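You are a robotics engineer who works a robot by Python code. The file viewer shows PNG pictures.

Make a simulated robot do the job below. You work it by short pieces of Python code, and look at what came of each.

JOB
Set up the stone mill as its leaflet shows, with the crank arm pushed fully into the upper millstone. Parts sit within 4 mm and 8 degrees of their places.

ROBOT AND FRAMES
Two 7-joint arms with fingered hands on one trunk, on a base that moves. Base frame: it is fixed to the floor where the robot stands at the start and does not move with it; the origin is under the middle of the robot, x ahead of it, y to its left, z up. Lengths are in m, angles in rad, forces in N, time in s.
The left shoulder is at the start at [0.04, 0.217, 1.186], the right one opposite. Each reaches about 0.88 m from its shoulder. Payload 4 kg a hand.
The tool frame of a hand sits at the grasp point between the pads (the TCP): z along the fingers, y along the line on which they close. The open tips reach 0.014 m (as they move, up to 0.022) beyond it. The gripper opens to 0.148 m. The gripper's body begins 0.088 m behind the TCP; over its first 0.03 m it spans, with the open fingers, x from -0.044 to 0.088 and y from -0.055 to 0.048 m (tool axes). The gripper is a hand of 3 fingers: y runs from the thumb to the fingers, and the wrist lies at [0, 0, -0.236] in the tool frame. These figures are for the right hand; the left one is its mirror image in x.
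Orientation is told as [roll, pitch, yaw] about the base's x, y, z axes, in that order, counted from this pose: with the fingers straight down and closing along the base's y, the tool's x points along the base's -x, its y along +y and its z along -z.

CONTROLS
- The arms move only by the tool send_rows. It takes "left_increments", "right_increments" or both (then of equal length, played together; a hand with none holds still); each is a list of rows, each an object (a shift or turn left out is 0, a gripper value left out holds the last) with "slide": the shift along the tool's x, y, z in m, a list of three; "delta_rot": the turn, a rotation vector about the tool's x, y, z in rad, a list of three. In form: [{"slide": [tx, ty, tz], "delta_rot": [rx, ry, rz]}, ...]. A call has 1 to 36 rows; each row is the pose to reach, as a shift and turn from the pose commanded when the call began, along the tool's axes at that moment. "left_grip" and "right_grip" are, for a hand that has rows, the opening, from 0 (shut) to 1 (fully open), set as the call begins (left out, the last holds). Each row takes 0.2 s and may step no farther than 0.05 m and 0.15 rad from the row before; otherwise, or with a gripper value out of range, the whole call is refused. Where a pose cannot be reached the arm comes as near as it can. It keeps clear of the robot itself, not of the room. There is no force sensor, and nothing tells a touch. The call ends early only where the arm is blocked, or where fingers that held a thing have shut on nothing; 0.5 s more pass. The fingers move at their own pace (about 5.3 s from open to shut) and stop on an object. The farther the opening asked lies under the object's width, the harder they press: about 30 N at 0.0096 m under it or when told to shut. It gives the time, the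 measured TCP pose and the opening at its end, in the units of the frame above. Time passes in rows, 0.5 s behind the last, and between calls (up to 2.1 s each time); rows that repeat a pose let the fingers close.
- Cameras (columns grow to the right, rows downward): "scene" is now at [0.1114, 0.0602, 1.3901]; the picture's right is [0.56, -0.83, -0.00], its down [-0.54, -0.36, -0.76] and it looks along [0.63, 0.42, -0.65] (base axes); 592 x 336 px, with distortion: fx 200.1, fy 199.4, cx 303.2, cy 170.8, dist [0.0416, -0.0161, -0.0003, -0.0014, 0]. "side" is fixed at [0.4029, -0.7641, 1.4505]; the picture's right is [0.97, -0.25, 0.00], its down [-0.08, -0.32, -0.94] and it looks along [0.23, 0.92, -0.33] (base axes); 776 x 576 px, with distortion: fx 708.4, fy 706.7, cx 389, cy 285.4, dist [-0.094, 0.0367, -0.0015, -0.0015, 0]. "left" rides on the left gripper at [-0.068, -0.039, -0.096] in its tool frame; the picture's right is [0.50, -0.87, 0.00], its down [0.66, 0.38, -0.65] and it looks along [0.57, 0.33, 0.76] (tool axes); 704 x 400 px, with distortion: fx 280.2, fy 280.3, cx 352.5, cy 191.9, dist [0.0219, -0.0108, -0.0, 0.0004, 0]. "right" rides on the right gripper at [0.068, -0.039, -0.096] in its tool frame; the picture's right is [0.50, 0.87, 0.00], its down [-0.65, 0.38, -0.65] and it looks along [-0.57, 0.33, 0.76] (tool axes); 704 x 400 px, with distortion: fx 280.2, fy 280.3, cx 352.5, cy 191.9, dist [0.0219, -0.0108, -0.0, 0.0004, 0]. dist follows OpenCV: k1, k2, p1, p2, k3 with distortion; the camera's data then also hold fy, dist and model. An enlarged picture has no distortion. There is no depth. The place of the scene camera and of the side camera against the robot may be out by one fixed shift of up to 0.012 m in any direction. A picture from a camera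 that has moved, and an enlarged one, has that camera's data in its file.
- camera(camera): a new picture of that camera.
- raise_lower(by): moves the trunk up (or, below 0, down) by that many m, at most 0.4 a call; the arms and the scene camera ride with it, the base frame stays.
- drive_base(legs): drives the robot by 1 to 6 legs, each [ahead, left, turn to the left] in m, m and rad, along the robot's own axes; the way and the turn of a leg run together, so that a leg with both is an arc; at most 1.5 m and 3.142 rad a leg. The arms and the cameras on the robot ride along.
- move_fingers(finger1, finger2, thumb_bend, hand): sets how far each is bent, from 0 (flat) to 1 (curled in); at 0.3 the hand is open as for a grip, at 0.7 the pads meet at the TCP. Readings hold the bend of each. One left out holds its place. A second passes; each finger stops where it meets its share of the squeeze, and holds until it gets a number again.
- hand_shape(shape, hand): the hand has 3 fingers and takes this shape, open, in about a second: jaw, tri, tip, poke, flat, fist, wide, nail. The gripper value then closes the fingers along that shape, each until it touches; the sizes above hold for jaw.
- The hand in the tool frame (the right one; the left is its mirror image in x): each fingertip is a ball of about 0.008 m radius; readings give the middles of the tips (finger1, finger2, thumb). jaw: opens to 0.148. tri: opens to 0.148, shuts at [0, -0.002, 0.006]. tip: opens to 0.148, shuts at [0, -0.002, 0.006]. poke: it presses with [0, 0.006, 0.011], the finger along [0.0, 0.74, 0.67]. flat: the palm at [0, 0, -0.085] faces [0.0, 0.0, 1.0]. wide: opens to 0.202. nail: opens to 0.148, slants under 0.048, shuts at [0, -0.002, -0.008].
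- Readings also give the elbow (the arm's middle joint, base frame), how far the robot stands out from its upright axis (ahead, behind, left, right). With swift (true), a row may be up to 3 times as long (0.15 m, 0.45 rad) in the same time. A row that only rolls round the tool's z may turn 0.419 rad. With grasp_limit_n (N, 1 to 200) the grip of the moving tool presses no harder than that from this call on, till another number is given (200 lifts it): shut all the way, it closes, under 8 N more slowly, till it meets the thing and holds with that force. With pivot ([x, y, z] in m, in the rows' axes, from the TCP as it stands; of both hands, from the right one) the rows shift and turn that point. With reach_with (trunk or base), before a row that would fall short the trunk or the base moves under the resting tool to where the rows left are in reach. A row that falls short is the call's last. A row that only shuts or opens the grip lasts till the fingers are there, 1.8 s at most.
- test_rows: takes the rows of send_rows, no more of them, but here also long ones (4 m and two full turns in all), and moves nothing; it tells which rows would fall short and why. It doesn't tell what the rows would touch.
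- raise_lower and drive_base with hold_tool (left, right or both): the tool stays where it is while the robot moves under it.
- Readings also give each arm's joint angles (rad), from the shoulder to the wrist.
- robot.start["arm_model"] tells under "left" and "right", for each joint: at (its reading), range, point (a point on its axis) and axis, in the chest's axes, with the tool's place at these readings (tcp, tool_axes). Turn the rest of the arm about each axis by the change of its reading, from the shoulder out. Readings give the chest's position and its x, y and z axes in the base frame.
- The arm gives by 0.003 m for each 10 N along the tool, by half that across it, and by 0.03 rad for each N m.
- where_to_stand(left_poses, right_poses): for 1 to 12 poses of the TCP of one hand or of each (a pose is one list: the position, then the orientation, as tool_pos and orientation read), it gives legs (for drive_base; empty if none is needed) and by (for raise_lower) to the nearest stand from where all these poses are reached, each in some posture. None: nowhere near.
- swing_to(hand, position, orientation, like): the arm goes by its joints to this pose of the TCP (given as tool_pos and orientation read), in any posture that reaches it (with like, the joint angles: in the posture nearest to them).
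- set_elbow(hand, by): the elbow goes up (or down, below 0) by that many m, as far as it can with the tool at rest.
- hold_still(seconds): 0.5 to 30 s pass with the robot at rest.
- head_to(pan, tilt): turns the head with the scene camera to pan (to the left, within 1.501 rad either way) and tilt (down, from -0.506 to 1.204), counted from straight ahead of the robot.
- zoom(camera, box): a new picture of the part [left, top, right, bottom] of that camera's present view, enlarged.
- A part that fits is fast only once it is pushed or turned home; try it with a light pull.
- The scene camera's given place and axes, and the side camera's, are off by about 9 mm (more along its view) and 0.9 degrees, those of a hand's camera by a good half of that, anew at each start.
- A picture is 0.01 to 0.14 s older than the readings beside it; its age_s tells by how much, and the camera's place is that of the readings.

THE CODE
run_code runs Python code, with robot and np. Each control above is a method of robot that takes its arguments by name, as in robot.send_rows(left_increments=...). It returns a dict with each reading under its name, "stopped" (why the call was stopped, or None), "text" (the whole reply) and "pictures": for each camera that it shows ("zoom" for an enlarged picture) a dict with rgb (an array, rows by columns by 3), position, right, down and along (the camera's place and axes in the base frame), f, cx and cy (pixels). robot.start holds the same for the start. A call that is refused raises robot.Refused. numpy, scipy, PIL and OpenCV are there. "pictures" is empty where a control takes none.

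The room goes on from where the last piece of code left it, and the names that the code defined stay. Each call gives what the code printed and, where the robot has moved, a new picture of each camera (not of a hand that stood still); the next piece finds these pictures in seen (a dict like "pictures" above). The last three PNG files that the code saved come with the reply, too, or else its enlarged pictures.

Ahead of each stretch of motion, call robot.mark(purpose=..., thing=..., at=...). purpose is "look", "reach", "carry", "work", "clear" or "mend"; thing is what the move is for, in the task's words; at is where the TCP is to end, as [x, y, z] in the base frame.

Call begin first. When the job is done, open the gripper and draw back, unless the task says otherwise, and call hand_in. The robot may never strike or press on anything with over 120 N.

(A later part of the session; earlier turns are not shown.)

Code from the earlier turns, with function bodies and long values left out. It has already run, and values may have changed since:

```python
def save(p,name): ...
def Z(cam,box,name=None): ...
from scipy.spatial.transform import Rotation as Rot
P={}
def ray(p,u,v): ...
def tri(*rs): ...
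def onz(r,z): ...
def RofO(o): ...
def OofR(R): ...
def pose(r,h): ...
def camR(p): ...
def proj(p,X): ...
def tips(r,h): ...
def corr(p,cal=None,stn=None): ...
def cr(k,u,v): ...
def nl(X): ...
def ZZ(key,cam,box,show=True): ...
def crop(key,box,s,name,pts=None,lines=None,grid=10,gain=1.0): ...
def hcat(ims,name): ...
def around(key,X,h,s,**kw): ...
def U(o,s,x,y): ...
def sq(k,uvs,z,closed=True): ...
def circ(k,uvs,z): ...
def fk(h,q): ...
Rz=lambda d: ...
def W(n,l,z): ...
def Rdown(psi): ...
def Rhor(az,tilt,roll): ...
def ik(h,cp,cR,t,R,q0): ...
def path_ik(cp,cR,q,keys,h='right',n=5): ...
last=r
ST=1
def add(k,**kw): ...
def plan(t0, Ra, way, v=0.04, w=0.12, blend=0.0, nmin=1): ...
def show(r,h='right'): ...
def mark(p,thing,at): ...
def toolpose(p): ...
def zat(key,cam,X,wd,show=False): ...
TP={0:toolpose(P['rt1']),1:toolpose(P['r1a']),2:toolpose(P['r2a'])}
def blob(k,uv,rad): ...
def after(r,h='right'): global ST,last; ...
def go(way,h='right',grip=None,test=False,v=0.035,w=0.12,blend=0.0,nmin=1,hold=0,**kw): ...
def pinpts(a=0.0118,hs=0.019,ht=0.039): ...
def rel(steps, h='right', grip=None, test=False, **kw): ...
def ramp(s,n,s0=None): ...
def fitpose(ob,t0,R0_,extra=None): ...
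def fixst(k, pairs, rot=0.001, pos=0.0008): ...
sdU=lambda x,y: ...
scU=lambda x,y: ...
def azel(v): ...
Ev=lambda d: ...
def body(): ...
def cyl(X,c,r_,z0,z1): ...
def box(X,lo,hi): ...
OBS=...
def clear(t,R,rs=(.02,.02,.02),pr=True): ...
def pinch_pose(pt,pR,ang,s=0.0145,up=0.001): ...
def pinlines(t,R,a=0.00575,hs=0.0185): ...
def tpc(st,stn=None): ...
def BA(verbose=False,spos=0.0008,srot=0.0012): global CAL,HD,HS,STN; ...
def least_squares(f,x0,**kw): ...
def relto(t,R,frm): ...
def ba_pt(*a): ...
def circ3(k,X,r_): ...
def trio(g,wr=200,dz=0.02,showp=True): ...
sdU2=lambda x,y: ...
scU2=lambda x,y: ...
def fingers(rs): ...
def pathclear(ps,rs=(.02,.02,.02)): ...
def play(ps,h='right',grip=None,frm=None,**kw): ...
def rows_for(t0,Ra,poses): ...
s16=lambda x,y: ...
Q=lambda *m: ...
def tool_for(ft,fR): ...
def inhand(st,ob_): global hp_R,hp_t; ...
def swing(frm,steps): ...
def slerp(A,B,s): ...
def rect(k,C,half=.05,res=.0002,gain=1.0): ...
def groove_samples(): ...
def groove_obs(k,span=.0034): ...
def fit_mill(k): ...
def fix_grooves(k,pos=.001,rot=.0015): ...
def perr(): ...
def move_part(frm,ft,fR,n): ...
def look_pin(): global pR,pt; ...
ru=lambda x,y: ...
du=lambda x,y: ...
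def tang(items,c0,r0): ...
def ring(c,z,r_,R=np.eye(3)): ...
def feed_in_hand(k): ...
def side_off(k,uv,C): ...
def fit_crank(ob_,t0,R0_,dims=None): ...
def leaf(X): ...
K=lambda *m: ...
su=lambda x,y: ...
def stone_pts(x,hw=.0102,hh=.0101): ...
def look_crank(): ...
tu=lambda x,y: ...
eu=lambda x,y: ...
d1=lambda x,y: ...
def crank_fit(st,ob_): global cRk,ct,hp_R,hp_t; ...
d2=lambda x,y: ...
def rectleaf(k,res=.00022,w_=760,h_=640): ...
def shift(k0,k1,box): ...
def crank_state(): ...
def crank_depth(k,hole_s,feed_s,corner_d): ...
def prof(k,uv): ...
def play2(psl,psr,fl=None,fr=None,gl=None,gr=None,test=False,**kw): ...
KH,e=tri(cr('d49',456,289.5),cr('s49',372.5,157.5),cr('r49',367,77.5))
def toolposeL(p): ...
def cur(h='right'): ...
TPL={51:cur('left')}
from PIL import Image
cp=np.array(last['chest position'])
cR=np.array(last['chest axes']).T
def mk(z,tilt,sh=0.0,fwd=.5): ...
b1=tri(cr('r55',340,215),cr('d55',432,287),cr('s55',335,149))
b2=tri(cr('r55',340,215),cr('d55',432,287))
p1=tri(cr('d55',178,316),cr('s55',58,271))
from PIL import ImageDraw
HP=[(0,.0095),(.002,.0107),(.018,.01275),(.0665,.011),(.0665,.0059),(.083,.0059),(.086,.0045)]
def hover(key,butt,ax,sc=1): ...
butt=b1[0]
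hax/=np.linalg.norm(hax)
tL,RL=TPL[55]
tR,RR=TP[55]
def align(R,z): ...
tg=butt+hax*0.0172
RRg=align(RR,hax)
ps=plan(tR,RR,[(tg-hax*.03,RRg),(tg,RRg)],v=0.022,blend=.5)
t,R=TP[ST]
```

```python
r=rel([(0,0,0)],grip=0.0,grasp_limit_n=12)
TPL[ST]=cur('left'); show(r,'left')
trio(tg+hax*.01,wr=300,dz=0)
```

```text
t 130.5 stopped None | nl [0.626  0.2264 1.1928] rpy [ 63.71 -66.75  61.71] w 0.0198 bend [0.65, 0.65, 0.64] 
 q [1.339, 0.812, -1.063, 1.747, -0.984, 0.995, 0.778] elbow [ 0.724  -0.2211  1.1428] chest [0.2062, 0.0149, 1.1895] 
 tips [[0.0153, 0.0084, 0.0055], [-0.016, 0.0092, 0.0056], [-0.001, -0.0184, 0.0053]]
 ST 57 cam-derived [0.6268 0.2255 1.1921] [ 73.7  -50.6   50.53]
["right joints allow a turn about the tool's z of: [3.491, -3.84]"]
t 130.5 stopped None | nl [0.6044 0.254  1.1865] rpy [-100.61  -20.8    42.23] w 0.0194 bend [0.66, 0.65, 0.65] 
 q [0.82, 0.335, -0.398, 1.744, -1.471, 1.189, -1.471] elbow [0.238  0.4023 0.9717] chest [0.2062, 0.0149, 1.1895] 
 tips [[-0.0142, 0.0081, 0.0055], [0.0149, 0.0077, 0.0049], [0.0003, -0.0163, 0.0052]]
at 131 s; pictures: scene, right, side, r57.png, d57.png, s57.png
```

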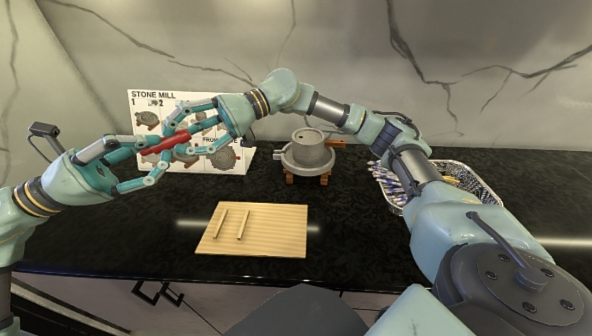

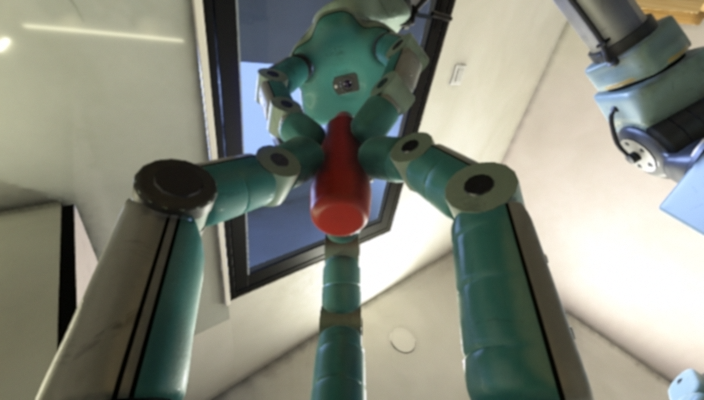

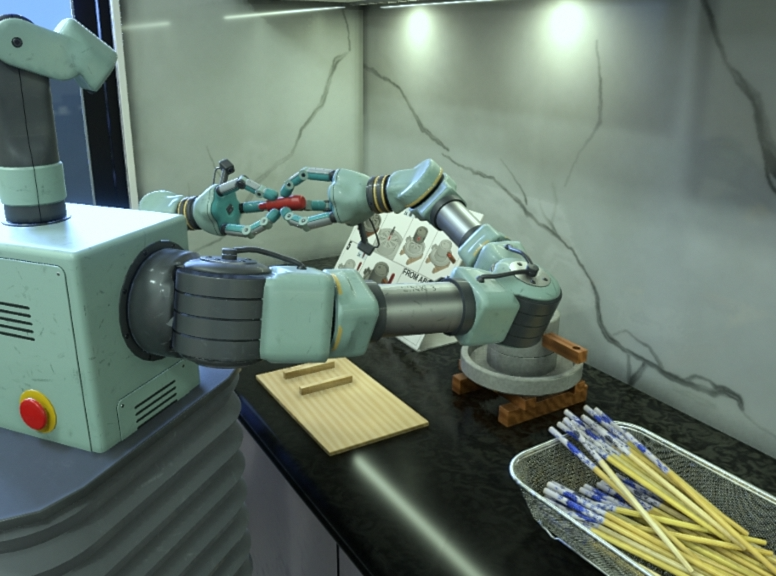

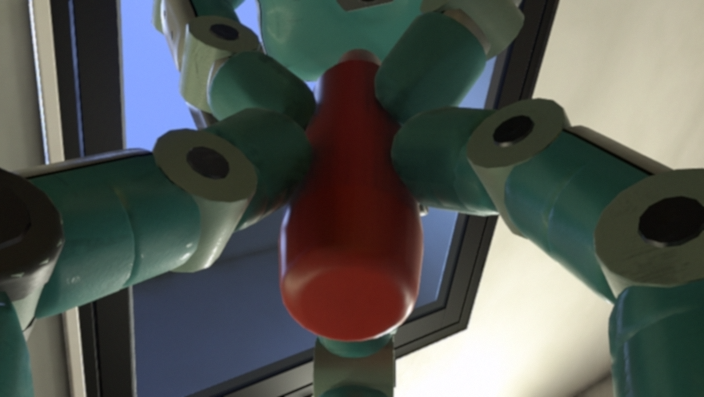

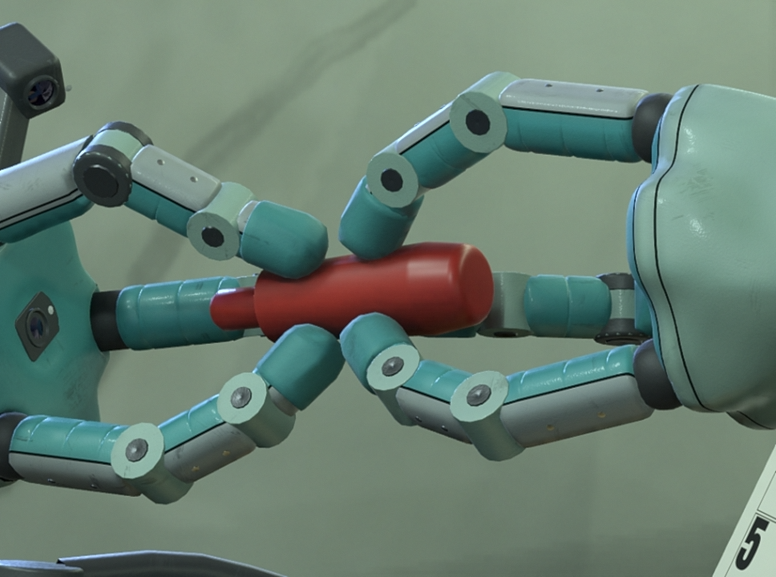

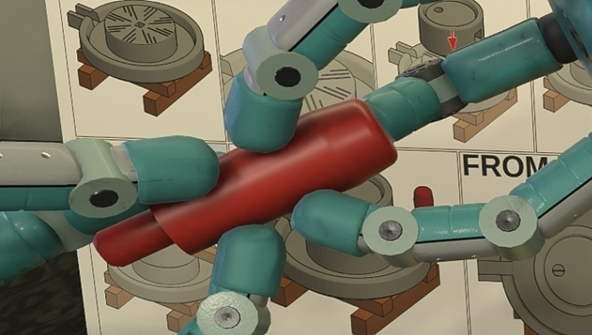

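```python
tL,RL=cur('left'); back=tL-RL[:,2]*0.09
mark('clear','handle',back)
ps=[(tL,RL)]*5+plan(tL,RL,[(back,RL)],v=0.03)
r=play(ps,h='left',grip=0.35,frm=(tL,RL))
show(r,'right')
trio(tg+hax*.02,wr=300,dz=0)
```

```text
t 134.5 stopped None | nl [0.5482 0.3236 1.1722] rpy [-100.73  -20.8    42.23] w 0.0524 bend [0.56, 0.56, 0.56] 
 q [0.761, 0.489, -0.293, 1.698, -1.333, 1.342, -1.637] elbow [0.1835 0.4276 0.9724] chest [0.2051, 0.0146, 1.1894] 
 tips [[-0.0289, 0.018, 0.0065], [0.0288, 0.016, 0.0065], [0.0006, -0.0331, 0.0045]]
 ST 58 cam-derived [0.6267 0.2256 1.1921] [ 73.66 -50.57  50.54]
["left joints allow a turn about the tool's z of: [1.222, -6.109]"]
t 134.5 stopped None | nl [0.626  0.2265 1.1928] rpy [ 63.71 -66.75  61.71] w 0.0195 bend [0.65, 0.65, 0.64] 
 q [1.339, 0.812, -1.063, 1.745, -0.984, 0.997, 0.778] elbow [ 0.724  -0.2211  1.1428] chest [0.2051, 0.0146, 1.1894] 
 tips [[0.0153, 0.0084, 0.0055], [-0.016, 0.0092, 0.0056], [-0.001, -0.0184, 0.0053]]
at 135 s; pictures: scene, left, side, r58.png, d58.png, s58.png
```

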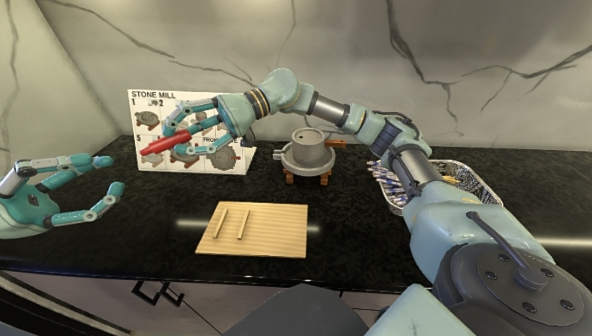

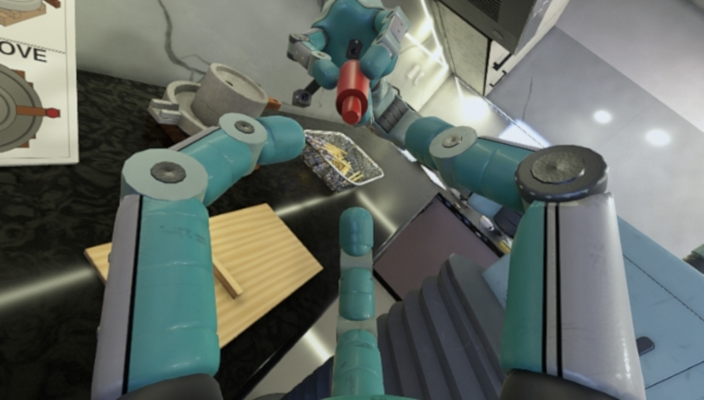

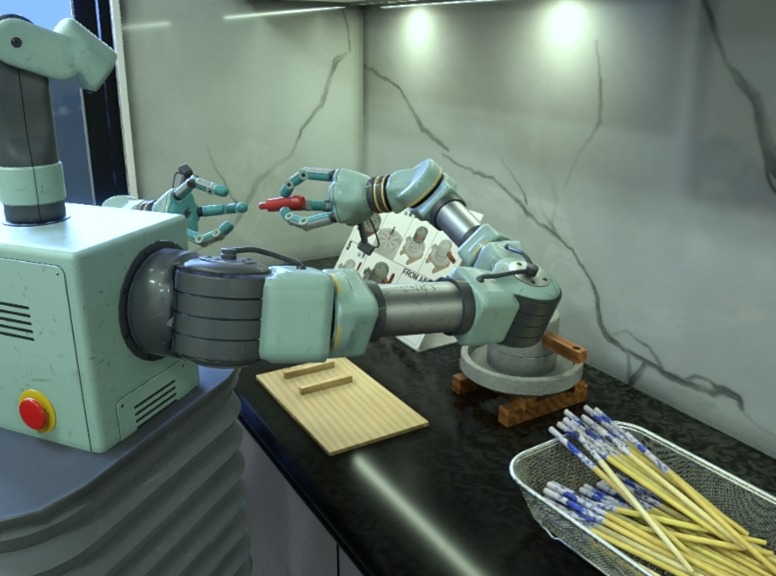

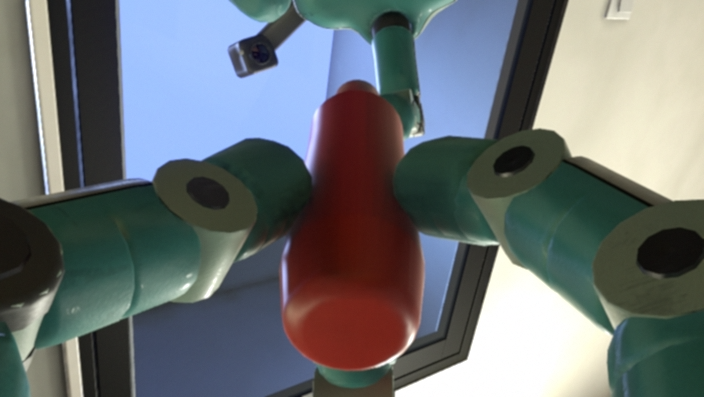

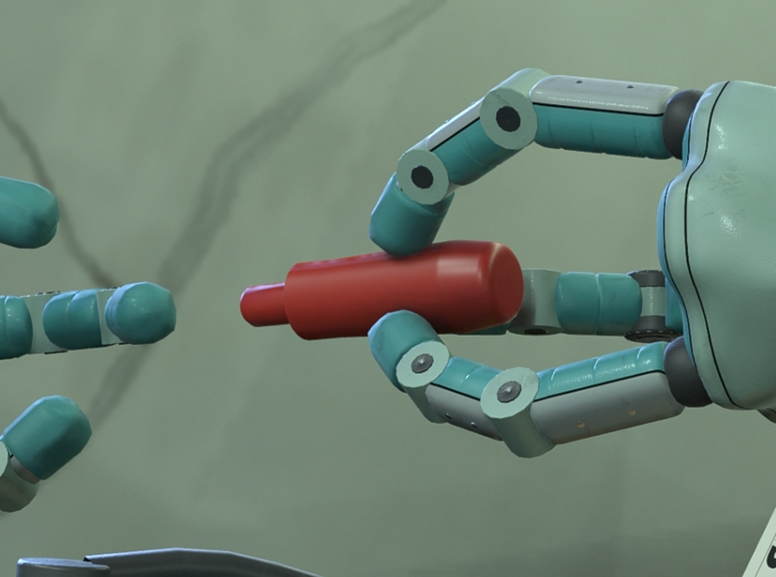

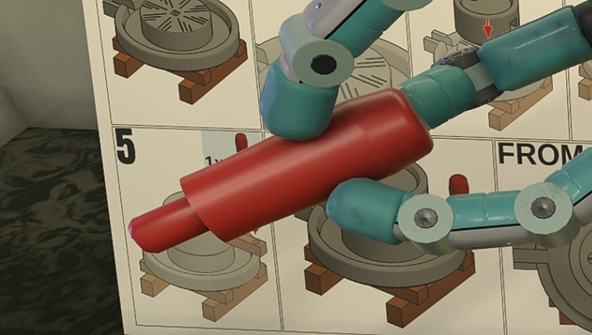

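```python
import cv2
from scipy.spatial import ConvexHull
from scipy import ndimage as ndi
def rededge(key,step=3):
    a=P[key]['rgb'].astype(float); Rr,G,Bb=a[...,0],a[...,1],a[...,2]
    m=(Rr>1.9*G+2)&(Rr>1.35*Bb)
    lab,n=ndi.label(ndi.binary_opening(m,iterations=1)); m=lab==np.argmax(np.bincount(lab.ravel())[1:])+1
    m=ndi.binary_fill_holes(ndi.binary_closing(m,iterations=2))
    teal=ndi.binary_dilation(ndi.binary_opening((G>1.35*Rr)&(Bb<1.35*G),iterations=1),iterations=6)
    c=max(cv2.findContours(m.astype(np.uint8),cv2.RETR_EXTERNAL,cv2.CHAIN_APPROX_NONE)[0],key=len)[:,0,:]
    c=c[~teal[c[:,1],c[:,0]]]; return c[::step].astype(float)
def sdist(pts,uv):
    eq=ConvexHull(uv).equations; return (pts@eq[:,:2].T+eq[:,2]).max(1)
th=np.linspace(0,2*np.pi,48,endpoint=False)
def rings(butt,ax,prof):
    a=np.cross(ax,[.3,.5,.1]);a/=np.linalg.norm(a);b=np.cross(ax,a)
    return np.concatenate([butt+ax*s+rr*(np.outer(np.cos(th),a)+np.outer(np.sin(th),b)) for s,rr in prof])
def hres(key,E,butt,ax,HP):
    c=corr(P[key]); return np.minimum(sdist(E,proj(c,rings(butt,ax,HP[:4]))),sdist(E,proj(c,rings(butt,ax,HP[4:]))))
t,R=TP[58]; keys=['r58','d58','s58']; E={k:rededge(k) for k in keys}
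def un(x):
    b=t+R@x[:3]; ax=R@np.r_[x[3:5],1]; ax/=np.linalg.norm(ax)
    hp=[(0,x[5]),(.002,x[6]),(x[7],x[8]),(x[9],x[10]),(x[9]-.01,x[11]),(x[12]-.002,x[11]),(x[12],x[13])]
    return b,ax,hp
x0=np.r_[0,0,-.021,0,0,.0095,.0107,.018,.01275,.066,.011,.0059,.084,.0045,np.zeros(4)]
def f(x):
    b,ax,hp=un(x); off={'r58':0,'d58':x[14:16]*1000,'s58':x[16:18]*1000}
    return np.concatenate([hres(k,E[k]+off[k],b,ax,hp)+.9 for k in keys]+[x[14:]*1000/1.5,(x[5:14]-x0[5:14])/.002])
s=least_squares(f,x0,loss='cauchy',f_scale=.8,x_scale=np.r_[[.001]*3,.02,.02,[.001]*13]); print((s.x*1000).round(2),np.median(abs(s.fun)))
b,ax,hp=un(s.x); HP=hp[:4]+[(hp[3][0],hp[4][1])]+hp[5:]; HPf=hp
for k in keys:
    im=hover(k,b,ax); d=ImageDraw.Draw(im)
    for x,y in E[k]: d.point((x,y),fill=(0,255,255))
    im.save(k+'o.png')
hb_t=s.x[:3].copy(); ha_t=R.T@ax; HL=s.x[12]; HS=s.x[9]; print('tip in tool',hb_t+ha_t*HL)
```

```text
[ -0.2    0.12 -19.75 -20.2    1.38   9.41   9.64  15.24  11.18  65.11  10.41   5.69  83.77   4.14  -1.93  -6.99  -5.94  -4.2 ] 1.0837619193144405
tip in tool [-0.0019  0.0002  0.064 ]
at 135 s; pictures: r58o.png, d58o.png, s58o.png
```

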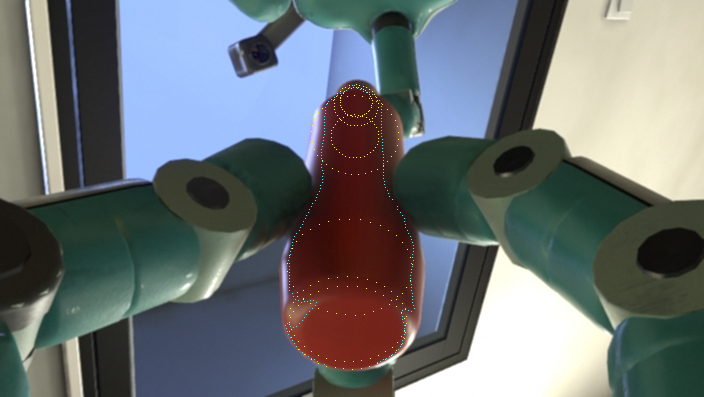

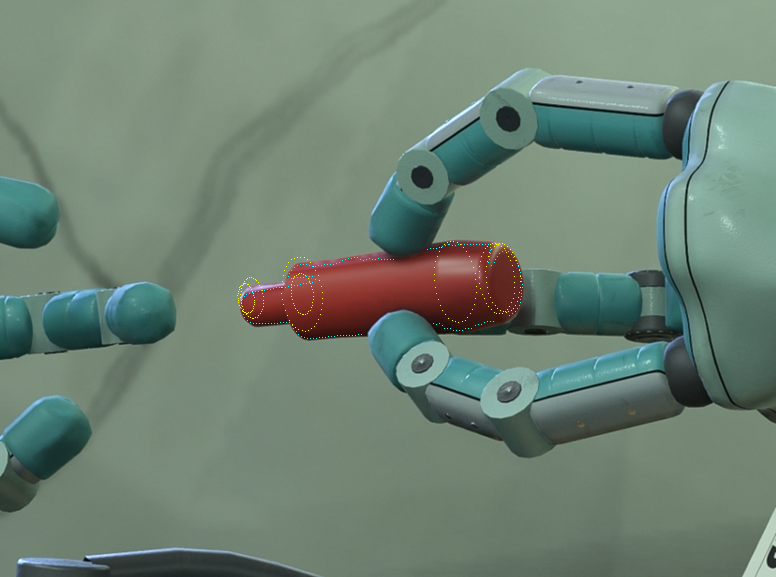

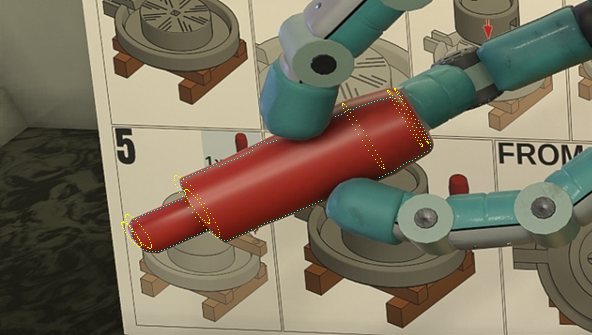

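```python
def rededge(key,ratio,step=3,roi=None):
    a=ndi.gaussian_filter(P[key]['rgb'].astype(float),(.6,.6,0)); Rr,G,Bb=a[...,0],a[...,1],a[...,2]
    m=(Rr>ratio*G+2)
    if roi is not None: m&=roi
    lab,n=ndi.label(ndi.binary_opening(m,iterations=2)); m=lab==np.argmax(np.bincount(lab.ravel())[1:])+1
    m=ndi.binary_fill_holes(ndi.binary_closing(m,iterations=2))
    teal=ndi.binary_dilation(ndi.binary_opening((G>1.35*Rr)&(Bb<1.35*G),iterations=1),iterations=6)
    c=max(cv2.findContours(m.astype(np.uint8),cv2.RETR_EXTERNAL,cv2.CHAIN_APPROX_NONE)[0],key=len)[:,0,:]
    c=c[~teal[c[:,1],c[:,0]]]; return c[::step].astype(float)
E={k:rededge(k,q) for k,q in zip(keys,(1.1,1.15,1.45))}
def f(x):
    b,ax,hp=un(x); off={'r58':0,'d58':x[14:16]*1000,'s58':x[16:18]*1000}
    return np.concatenate([hres(k,E[k]+off[k],b,ax,hp)+.6 for k in keys]+[x[14:]*1000/1.,(x[5:14]-x0[5:14])/.002])
s=least_squares(f,x0,loss='soft_l1',f_scale=.6,x_scale=np.r_[[.001]*3,.02,.02,[.001]*13]); print((s.x*1000).round(2),np.median(abs(s.fun)))
b,ax,hp=un(s.x); HP=hp[:4]+[(hp[3][0],hp[4][1])]+hp[5:]; HPf=hp
for k in keys:
    im=hover(k,b,ax); d=ImageDraw.Draw(im)
    for x,y in E[k]: d.point((x,y),fill=(0,255,255))
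    im.save(k+'o.png')
hb_t=s.x[:3].copy(); ha_t=R.T@ax; HL=s.x[12]; HS=s.x[9]; print('tip in tool',hb_t+ha_t*HL)
```

```text
[  0.39   0.38 -20.46  -8.38   4.07   9.62  11.29  14.48  12.39  65.44  10.62   5.8   84.09   4.14  -0.93  -2.23  -1.27  -0.24] 0.6610655263329249
tip in tool [-0.0003  0.0007  0.0636]
at 135 s; pictures: r58o.png, d58o.png, s58o.png
```

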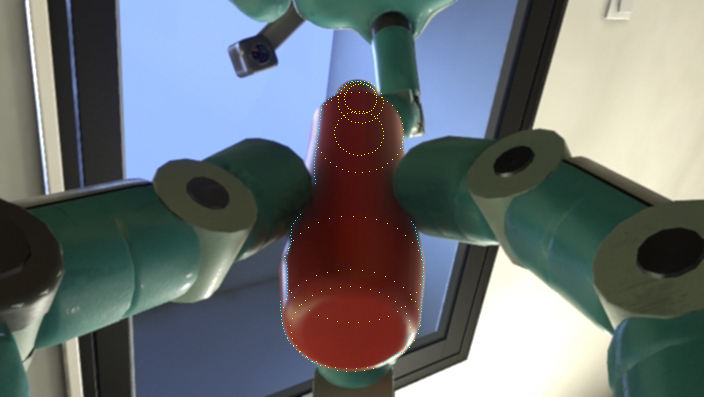

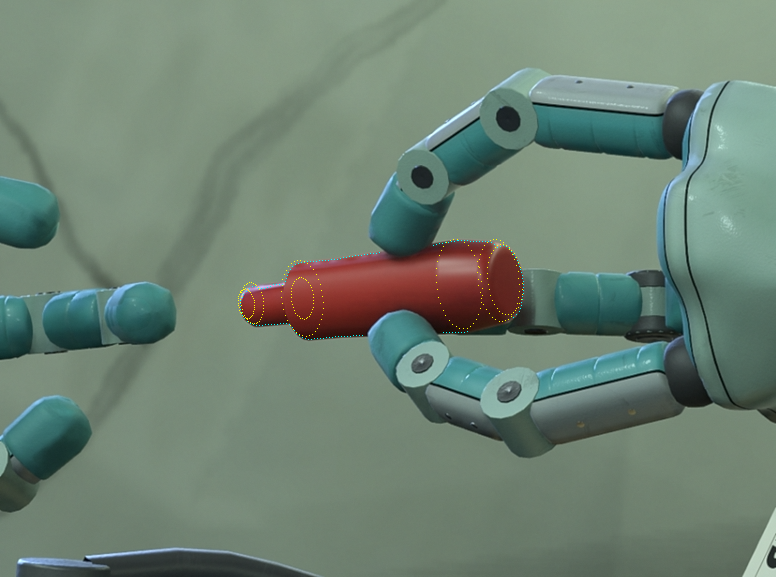

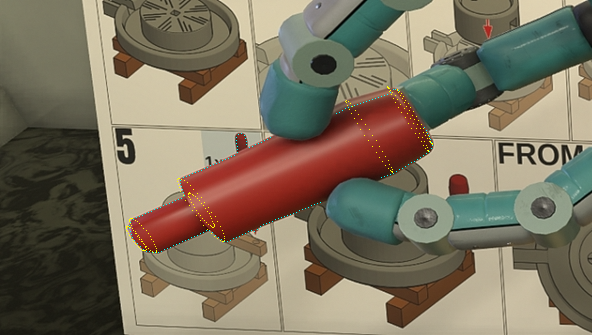

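```python
tip_t=hb_t+ha_t*HL
def down_for(psi):
    R=Rdown(psi); a=R@ha_t; c=np.cross(a,[0,0,-1.]); return Rot.from_rotvec(c).as_matrix()@R
RI=down_for(55); hov=KH+np.array([0,0,.014])-RI@tip_t
t,R=cur()
ps=plan(t,R,[(hov+W(-.02,.02,.04),RI),(hov,RI)],v=0.035,w=0.11,blend=1.0)
ps=ps[:-1]+[((ps[-2][0]+3*ps[-1][0])/4,RI),ps[-1]]
print(len(ps),nl(hov)); OBS.pop('handle',None); pathclear(ps)
qr=np.array(last['right_joint angles'])
for b_ in ps:
    qr,e2,el2=ik('right',cp,cR,b_[0],b_[1],qr); print(nl(b_[0]+b_[1]@tip_t).round(3),el2.round(2),qr.round(2))
print(robot.test_rows(right_increments=rows_for(t,R,ps))['text'])
```

```text
18 [ 0.9399 -0.1358  1.0754]
{}
[0.597 0.266 1.177] [ 0.73 -0.23  1.15] [ 1.37  0.82 -1.1   1.72 -1.    1.02  0.79]
[0.614 0.248 1.169] [ 0.73 -0.25  1.16] [ 1.43  0.87 -1.14  1.72 -1.03  1.09  0.81]
[0.638 0.223 1.157] [ 0.73 -0.26  1.18] [ 1.49  0.93 -1.18  1.7  -1.09  1.18  0.84]
[0.661 0.197 1.146] [ 0.72 -0.28  1.19] [ 1.55  0.97 -1.23  1.67 -1.16  1.29  0.84]
[0.685 0.17  1.135] [ 0.72 -0.29  1.21] [ 1.62  1.   -1.27  1.64 -1.23  1.41  0.84]
[0.709 0.143 1.124] [ 0.72 -0.3   1.22] [ 1.68  1.02 -1.32  1.6  -1.32  1.53  0.82]
[0.733 0.116 1.114] [ 0.72 -0.3   1.23] [ 1.74  1.03 -1.37  1.56 -1.41  1.65  0.79]
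[0.757 0.087 1.104] [ 0.71 -0.31  1.24] [ 1.79  1.04 -1.42  1.51 -1.51  1.76  0.74]
[0.781 0.059 1.095] [ 0.71 -0.31  1.25] [ 1.85  1.04 -1.49  1.45 -1.6   1.87  0.69]
[0.805 0.029 1.086] [ 0.71 -0.31  1.26] [ 1.91  1.04 -1.56  1.4  -1.7   1.96  0.62]
[ 0.829 -0.     1.078] [ 0.71 -0.31  1.27] [ 1.96  1.03 -1.64  1.34 -1.8   2.04  0.56]
[ 0.853 -0.03   1.07 ] [ 0.71 -0.3   1.28] [ 2.01  1.01 -1.73  1.28 -1.89  2.1   0.49]
[ 0.876 -0.06   1.063] [ 0.71 -0.3   1.29] [ 2.06  0.99 -1.82  1.22 -1.96  2.14  0.43]
[ 0.9   -0.091  1.056] [ 0.71 -0.29  1.29] [ 2.09  0.96 -1.91  1.16 -2.03  2.16  0.38]
[ 0.922 -0.117  1.041] [ 0.71 -0.29  1.29] [ 2.08  0.95 -1.97  1.1  -2.06  2.13  0.35]
[ 0.934 -0.131  1.022] [ 0.71 -0.29  1.28] [ 2.04  0.96 -1.98  1.06 -2.06  2.09  0.33]
[ 0.938 -0.135  1.014] [ 0.71 -0.29  1.28] [ 2.03  0.96 -1.99  1.05 -2.04  2.06  0.33]
[ 0.939 -0.136  1.012] [ 0.71 -0.29  1.28] [ 2.03  0.97 -1.99  1.04 -2.04  2.05  0.33]
every row is in reach
right fingertips at the last pose, as now bent (base frame): [[0.929, 0.126, 1.071], [0.929, 0.157, 1.07], [0.956, 0.14, 1.071]]
at 135 s; pictures: scene, side
```

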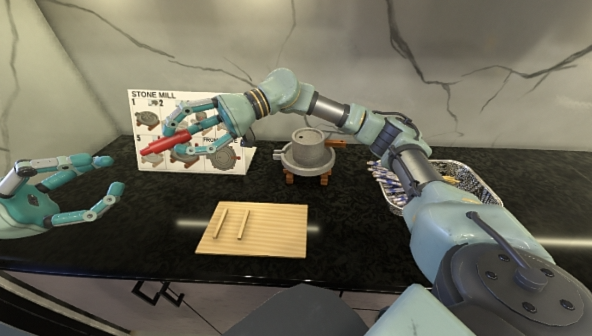

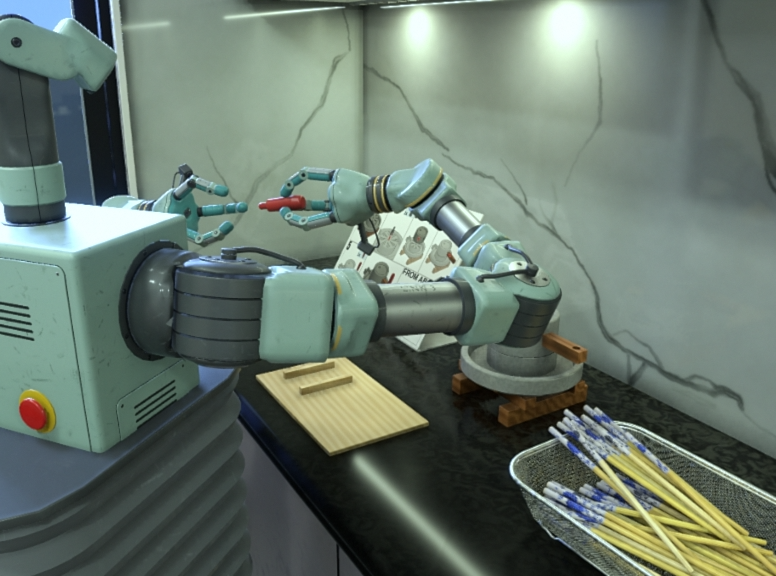

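```python
zat('d58k','side',KH,129,False); zat('s58k','scene',KH,98,False)
mark('carry','handle',KH-RI@(hb_t+ha_t*HS))
r=play(ps,frm=(t,R))
t,R=TP[ST]; print('tip-KH mm',nl(t+R@tip_t-KH)*1000, nl(R@ha_t))
trio(KH+[0,0,.01],wr=160,dz=0.01)
```

```text
t 138.5 stopped None | nl [ 0.9376 -0.1374  1.0774] rpy [-0.    0.4  71.97] w 0.0198 bend [0.65, 0.65, 0.64] 
 q [1.993, 1.002, -1.895, 1.065, -2.126, 2.119, 0.297] elbow [ 0.7045 -0.2925  1.2734] chest [0.2077, 0.0143, 1.1903] 
 tips [[0.0153, 0.0084, 0.0055], [-0.016, 0.0092, 0.0056], [0.0001, -0.0174, 0.0046]]
 ST 59 cam-derived [ 0.9386 -0.1382  1.0771] [ 0.11  0.71 54.9 ]
["right joints allow a turn about the tool's z of: [2.967, -3.316]"]
tip-KH mm [-1.4624 -2.179  15.7302] [-0.0021  0.0024 -1.    ]
at 138 s; pictures: scene, right, side, r59.png, d59.png, s59.png
```

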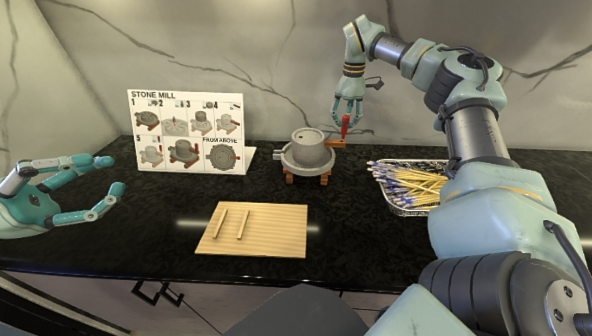

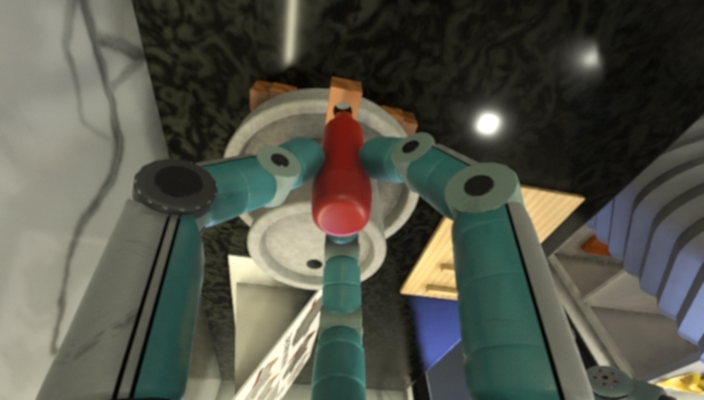

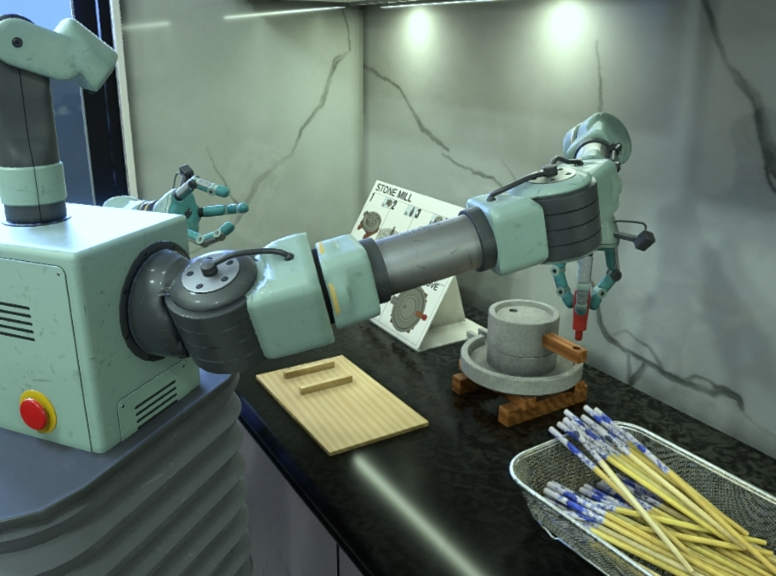

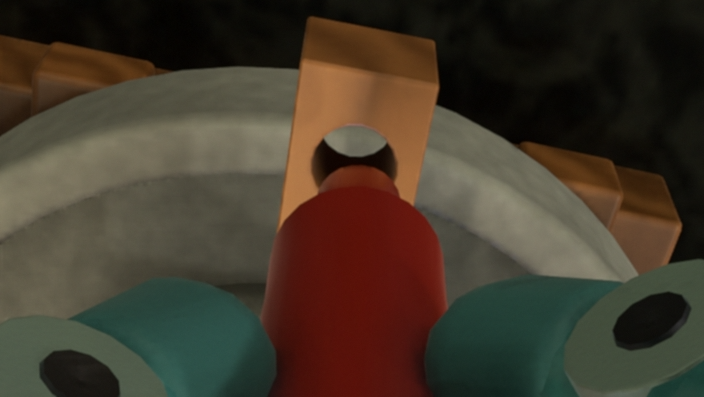

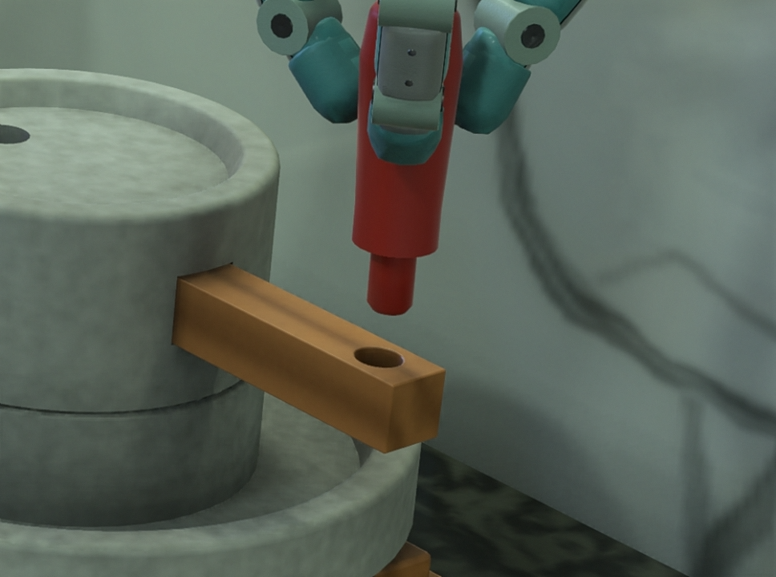

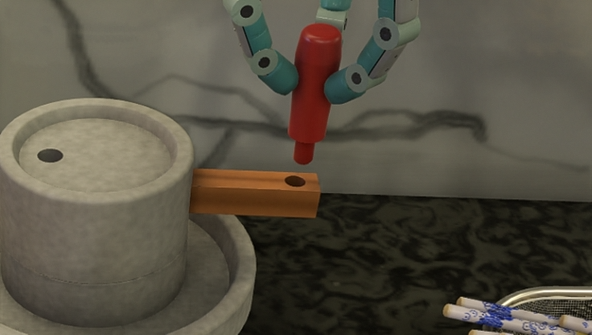

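```python
def darkc(key,uv,hw,thr):
    a=P[key]['rgb'].astype(float)[...,0]; x0,y0=int(uv[0])-hw,int(uv[1])-hw; m=a[y0:y0+2*hw,x0:x0+2*hw]<thr
    lab,n=ndi.label(m); m=lab==lab[hw,hw]; c=ndi.center_of_mass(m); return np.array([c[1]+x0,c[0]+y0]),m.sum()
for k in ('r59','d59','s59'): print(k,proj(corr(P[k]),KH)[0])
print(darkc('d59',(375,357),35,95),darkc('s59',(293,181),16,95))
def ringover(key,C,r,box,sc,extra=None):
    im=Image.fromarray(P[key]['rgb']).crop(box); im=im.resize((im.width*sc,im.height*sc),Image.BICUBIC); d=ImageDraw.Draw(im)
    X=rings(C,np.array([0,0,1.]),[(0,r)])
    for x,y in (proj(corr(P[key]),X)-box[:2]+.5)*sc-.5: d.ellipse((x-1,y-1,x+1,y+1),fill=(0,255,255))
    if extra is not None:
        for x,y in (proj(corr(P[key]),extra)-box[:2]+.5)*sc-.5: d.ellipse((x-1,y-1,x+1,y+1),fill=(255,255,0))
    return im
t,R=TP[59]; ex=rings(t+R@hb_t,R@ha_t,HP)
ringover('r59',KH,.0067,(250,90,460,280),4,ex).save('a.png'); ringover('d59',KH,.0067,(320,210,470,390),4,ex).save('b.png'); ringover('s59',KH,.0067,(260,110,350,200),8,ex).save('c.png')
```

```text
r59 [353.7133 167.2323]
d59 [377.6345 357.4394]
s59 [295.6334 180.9032]
(array([377.8248, 357.3841]), np.int64(742)) (array([294.6647, 180.9884]), np.int64(173))
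at 138 s; pictures: a.png, b.png, c.png
```

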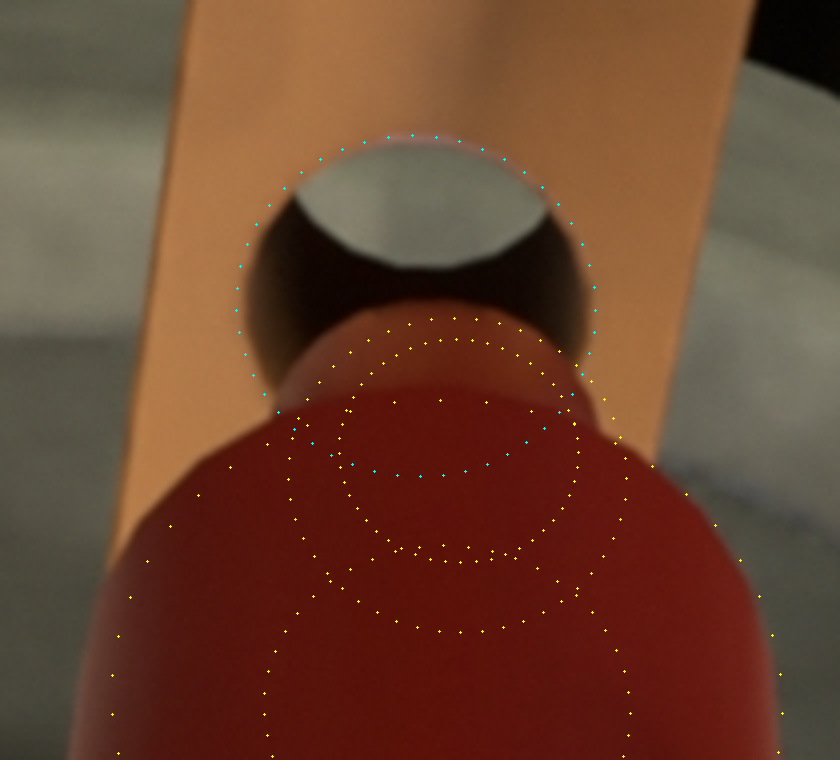

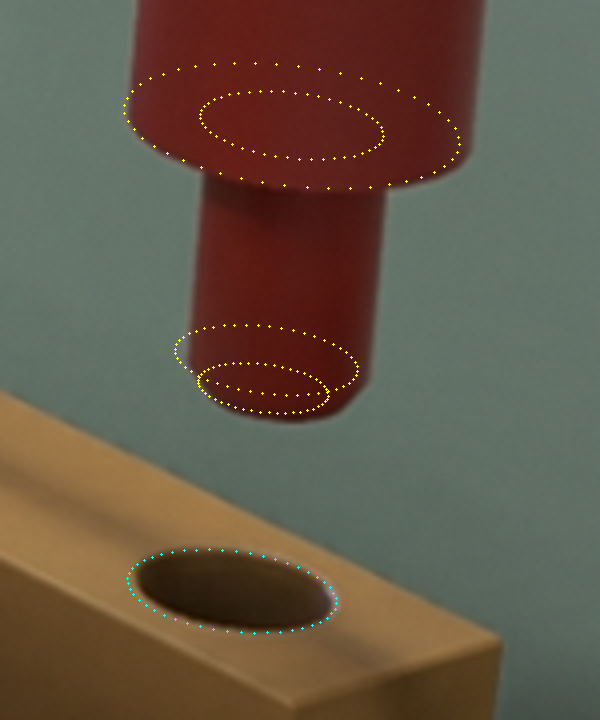

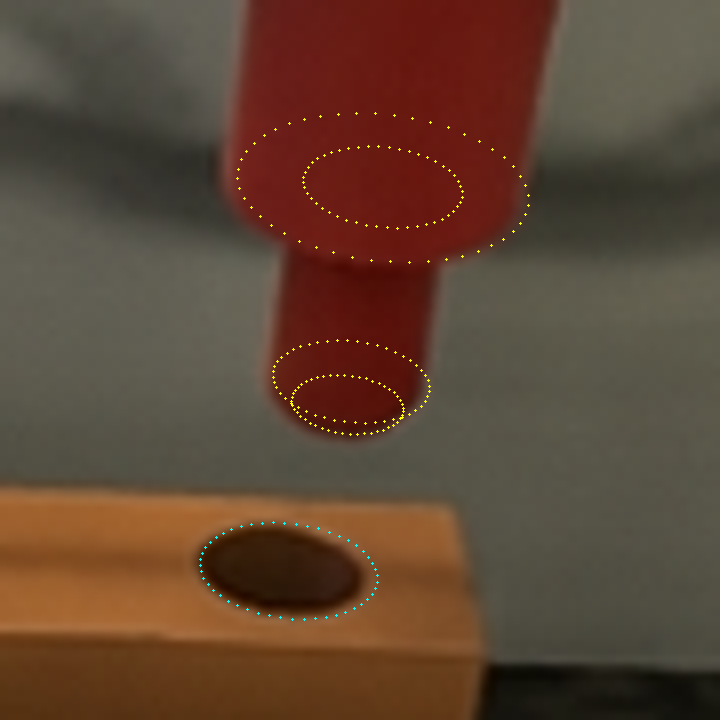

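```python
fixst('s59',[('s59',KH,np.array([294.66,180.99]))]); fixst('r59',[('r59',KH,np.array([353.9,167.4]))])
def rededge2(key,ratio,step=2,ymax=None,ymin=None):
    roi=np.ones(P[key]['rgb'].shape[:2],bool)
    if ymax: roi[ymax:]=False
    e=rededge(key,ratio,step,roi); e=e[(e[:,1]>3)&(e[:,1]<roi.shape[0]-4)]
    return e
E={'d59':rededge2('d59',1.35,ymax=322),'s59':rededge2('s59',1.55,1,ymax=168),
   'r59':np.array([(275,405),(300,360),(330,333),(380,307),(435,298),(490,308),(540,335),(575,372),(597,420),(105,570),(140,522),(200,462),(260,420),(620,440),(700,503),(750,580),(775,700),(72,740)])/4+[250-.4,90-.4]}
E['d59']=E['d59'][E['d59'][:,0]>345]
def fith(E,b0,a0,free=True):
    def un(x):
        tip=b0+a0*HL+x[:3]; ax=a0+W(x[3],x[4],0); ax/=np.linalg.norm(ax); return tip-ax*HL,ax
    def f(x):
        b,ax=un(x); hp=[(s_,r_+x[5]) for s_,r_ in HPf[:4]]+[(s_,r_+x[6]) for s_,r_ in HPf[4:]]
        return np.concatenate([hres(k,E[k],b,ax,hp)+(.5 if k[0]!='r' else 0) for k in E]+[x[5:7]/.0005])
    s=least_squares(f,np.zeros(7),loss='soft_l1',f_scale=.6,x_scale=np.r_[[.001]*3,.02,.02,.001,.001],diff_step=None)
    b,ax=un(s.x); print({k:len(v) for k,v in E.items()},'med',np.median(abs(s.fun)).round(2),'dr',s.x[5:]*1000,'tip-KH',(nl(b+ax*HL-KH)*1000).round(2),'shoulder-KH',(nl(b+ax*HS-KH)*1000).round(2),'tilt deg',np.degrees(nl(ax)[:2]).round(2)); return b,ax
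t,R=tpc(59); b,ax=fith(E,t+R@hb_t,R@ha_t)
ex=rings(b,ax,HP)
ringover('r59',KH,.0065,(250,90,460,280),4,ex).save('a.png'); ringover('d59',KH,.0065,(320,210,470,390),4,ex).save('b.png'); ringover('s59',KH,.0065,(250,10,370,200),5,ex).save('c.png')
```

```text
('scene', 59) shift nl mm [-0.016  -0.2734  0.0515] res [ 0.2 -0. ]
('right', 59) shift nl mm [ 0.0292 -0.0149 -0.0084] res [-0. -0.]
{'d59': 302, 's59': 245, 'r59': 18} med 0.41 dr [-0.1727 -0.1063] tip-KH [-0.59 -2.51 15.03] shoulder-KH [-0.73 -2.24 33.68] tilt deg [ 0.41 -0.82]
at 138 s; pictures: a.png, b.png, c.png
```

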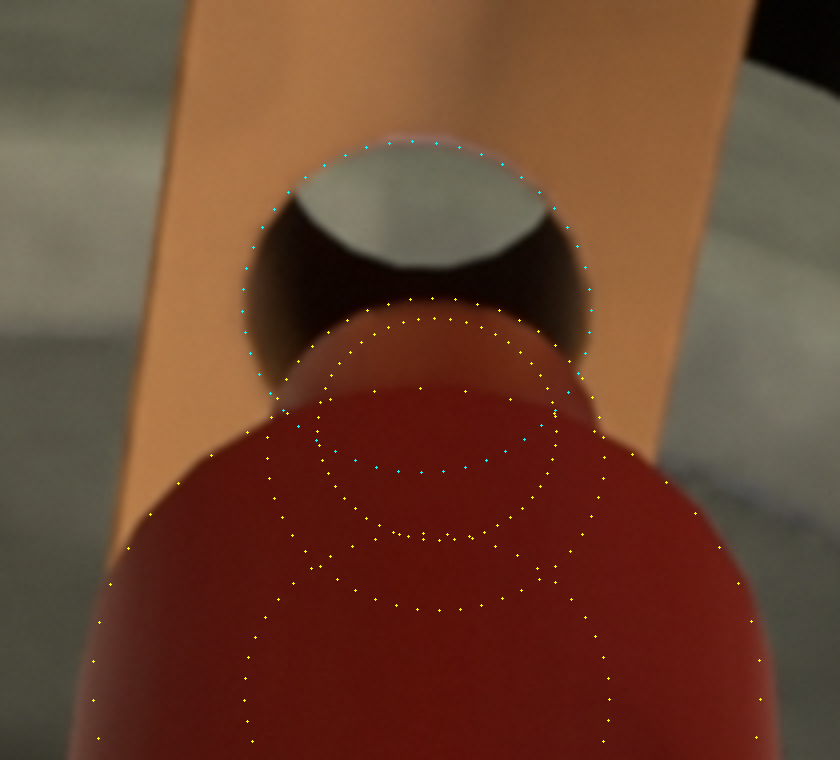

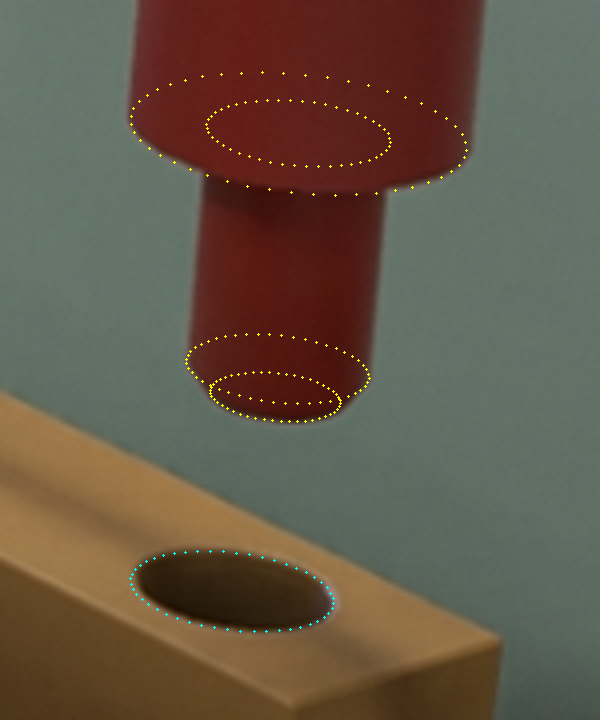

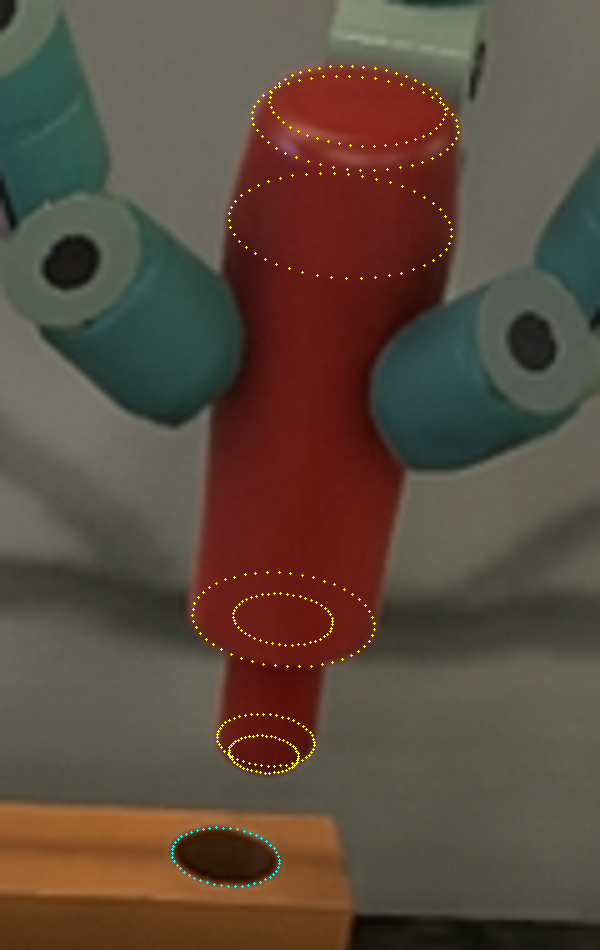

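```python
t,R=tpc(59); hb_t=R.T@(b-t); ha_t=R.T@ax
r=rel([(.3,1.2,-4),(.55,2.2,-9),(.6,2.4,-12.5)])
trio(KH+[0,0,.01],wr=160,dz=0.01)
k=ST
cd=darkc(f'd{k}',(375,360),35,95); print(cd)
t,R=TP[k]; print('tip-KH mm',nl(t+R@(hb_t+ha_t*HL)-KH)*1000)
```

```text
t 139.5 stopped None | nl [ 0.9402 -0.1369  1.0643] rpy [-0.11  0.4  71.97] w 0.0198 bend [0.65, 0.65, 0.64] 
 q [1.963, 1.007, -1.881, 1.073, -2.117, 2.087, 0.321] elbow [ 0.7041 -0.2954  1.2638] chest [0.2077, 0.0143, 1.1903] 
 tips [[0.0153, 0.0084, 0.0055], [-0.016, 0.0092, 0.0056], [0.0001, -0.0174, 0.0046]]
 ST 60 cam-derived [ 0.9399 -0.1366  1.0652] [ 0.05  0.76 54.9 ]
["right joints allow a turn about the tool's z of: [2.967, -3.316]"]
(array([384.9854, 347.8248]), np.int64(2118))
tip-KH mm [ 0.6898 -0.9915  3.1338]
at 139 s; pictures: scene, right, side, r60.png, d60.png, s60.png
```

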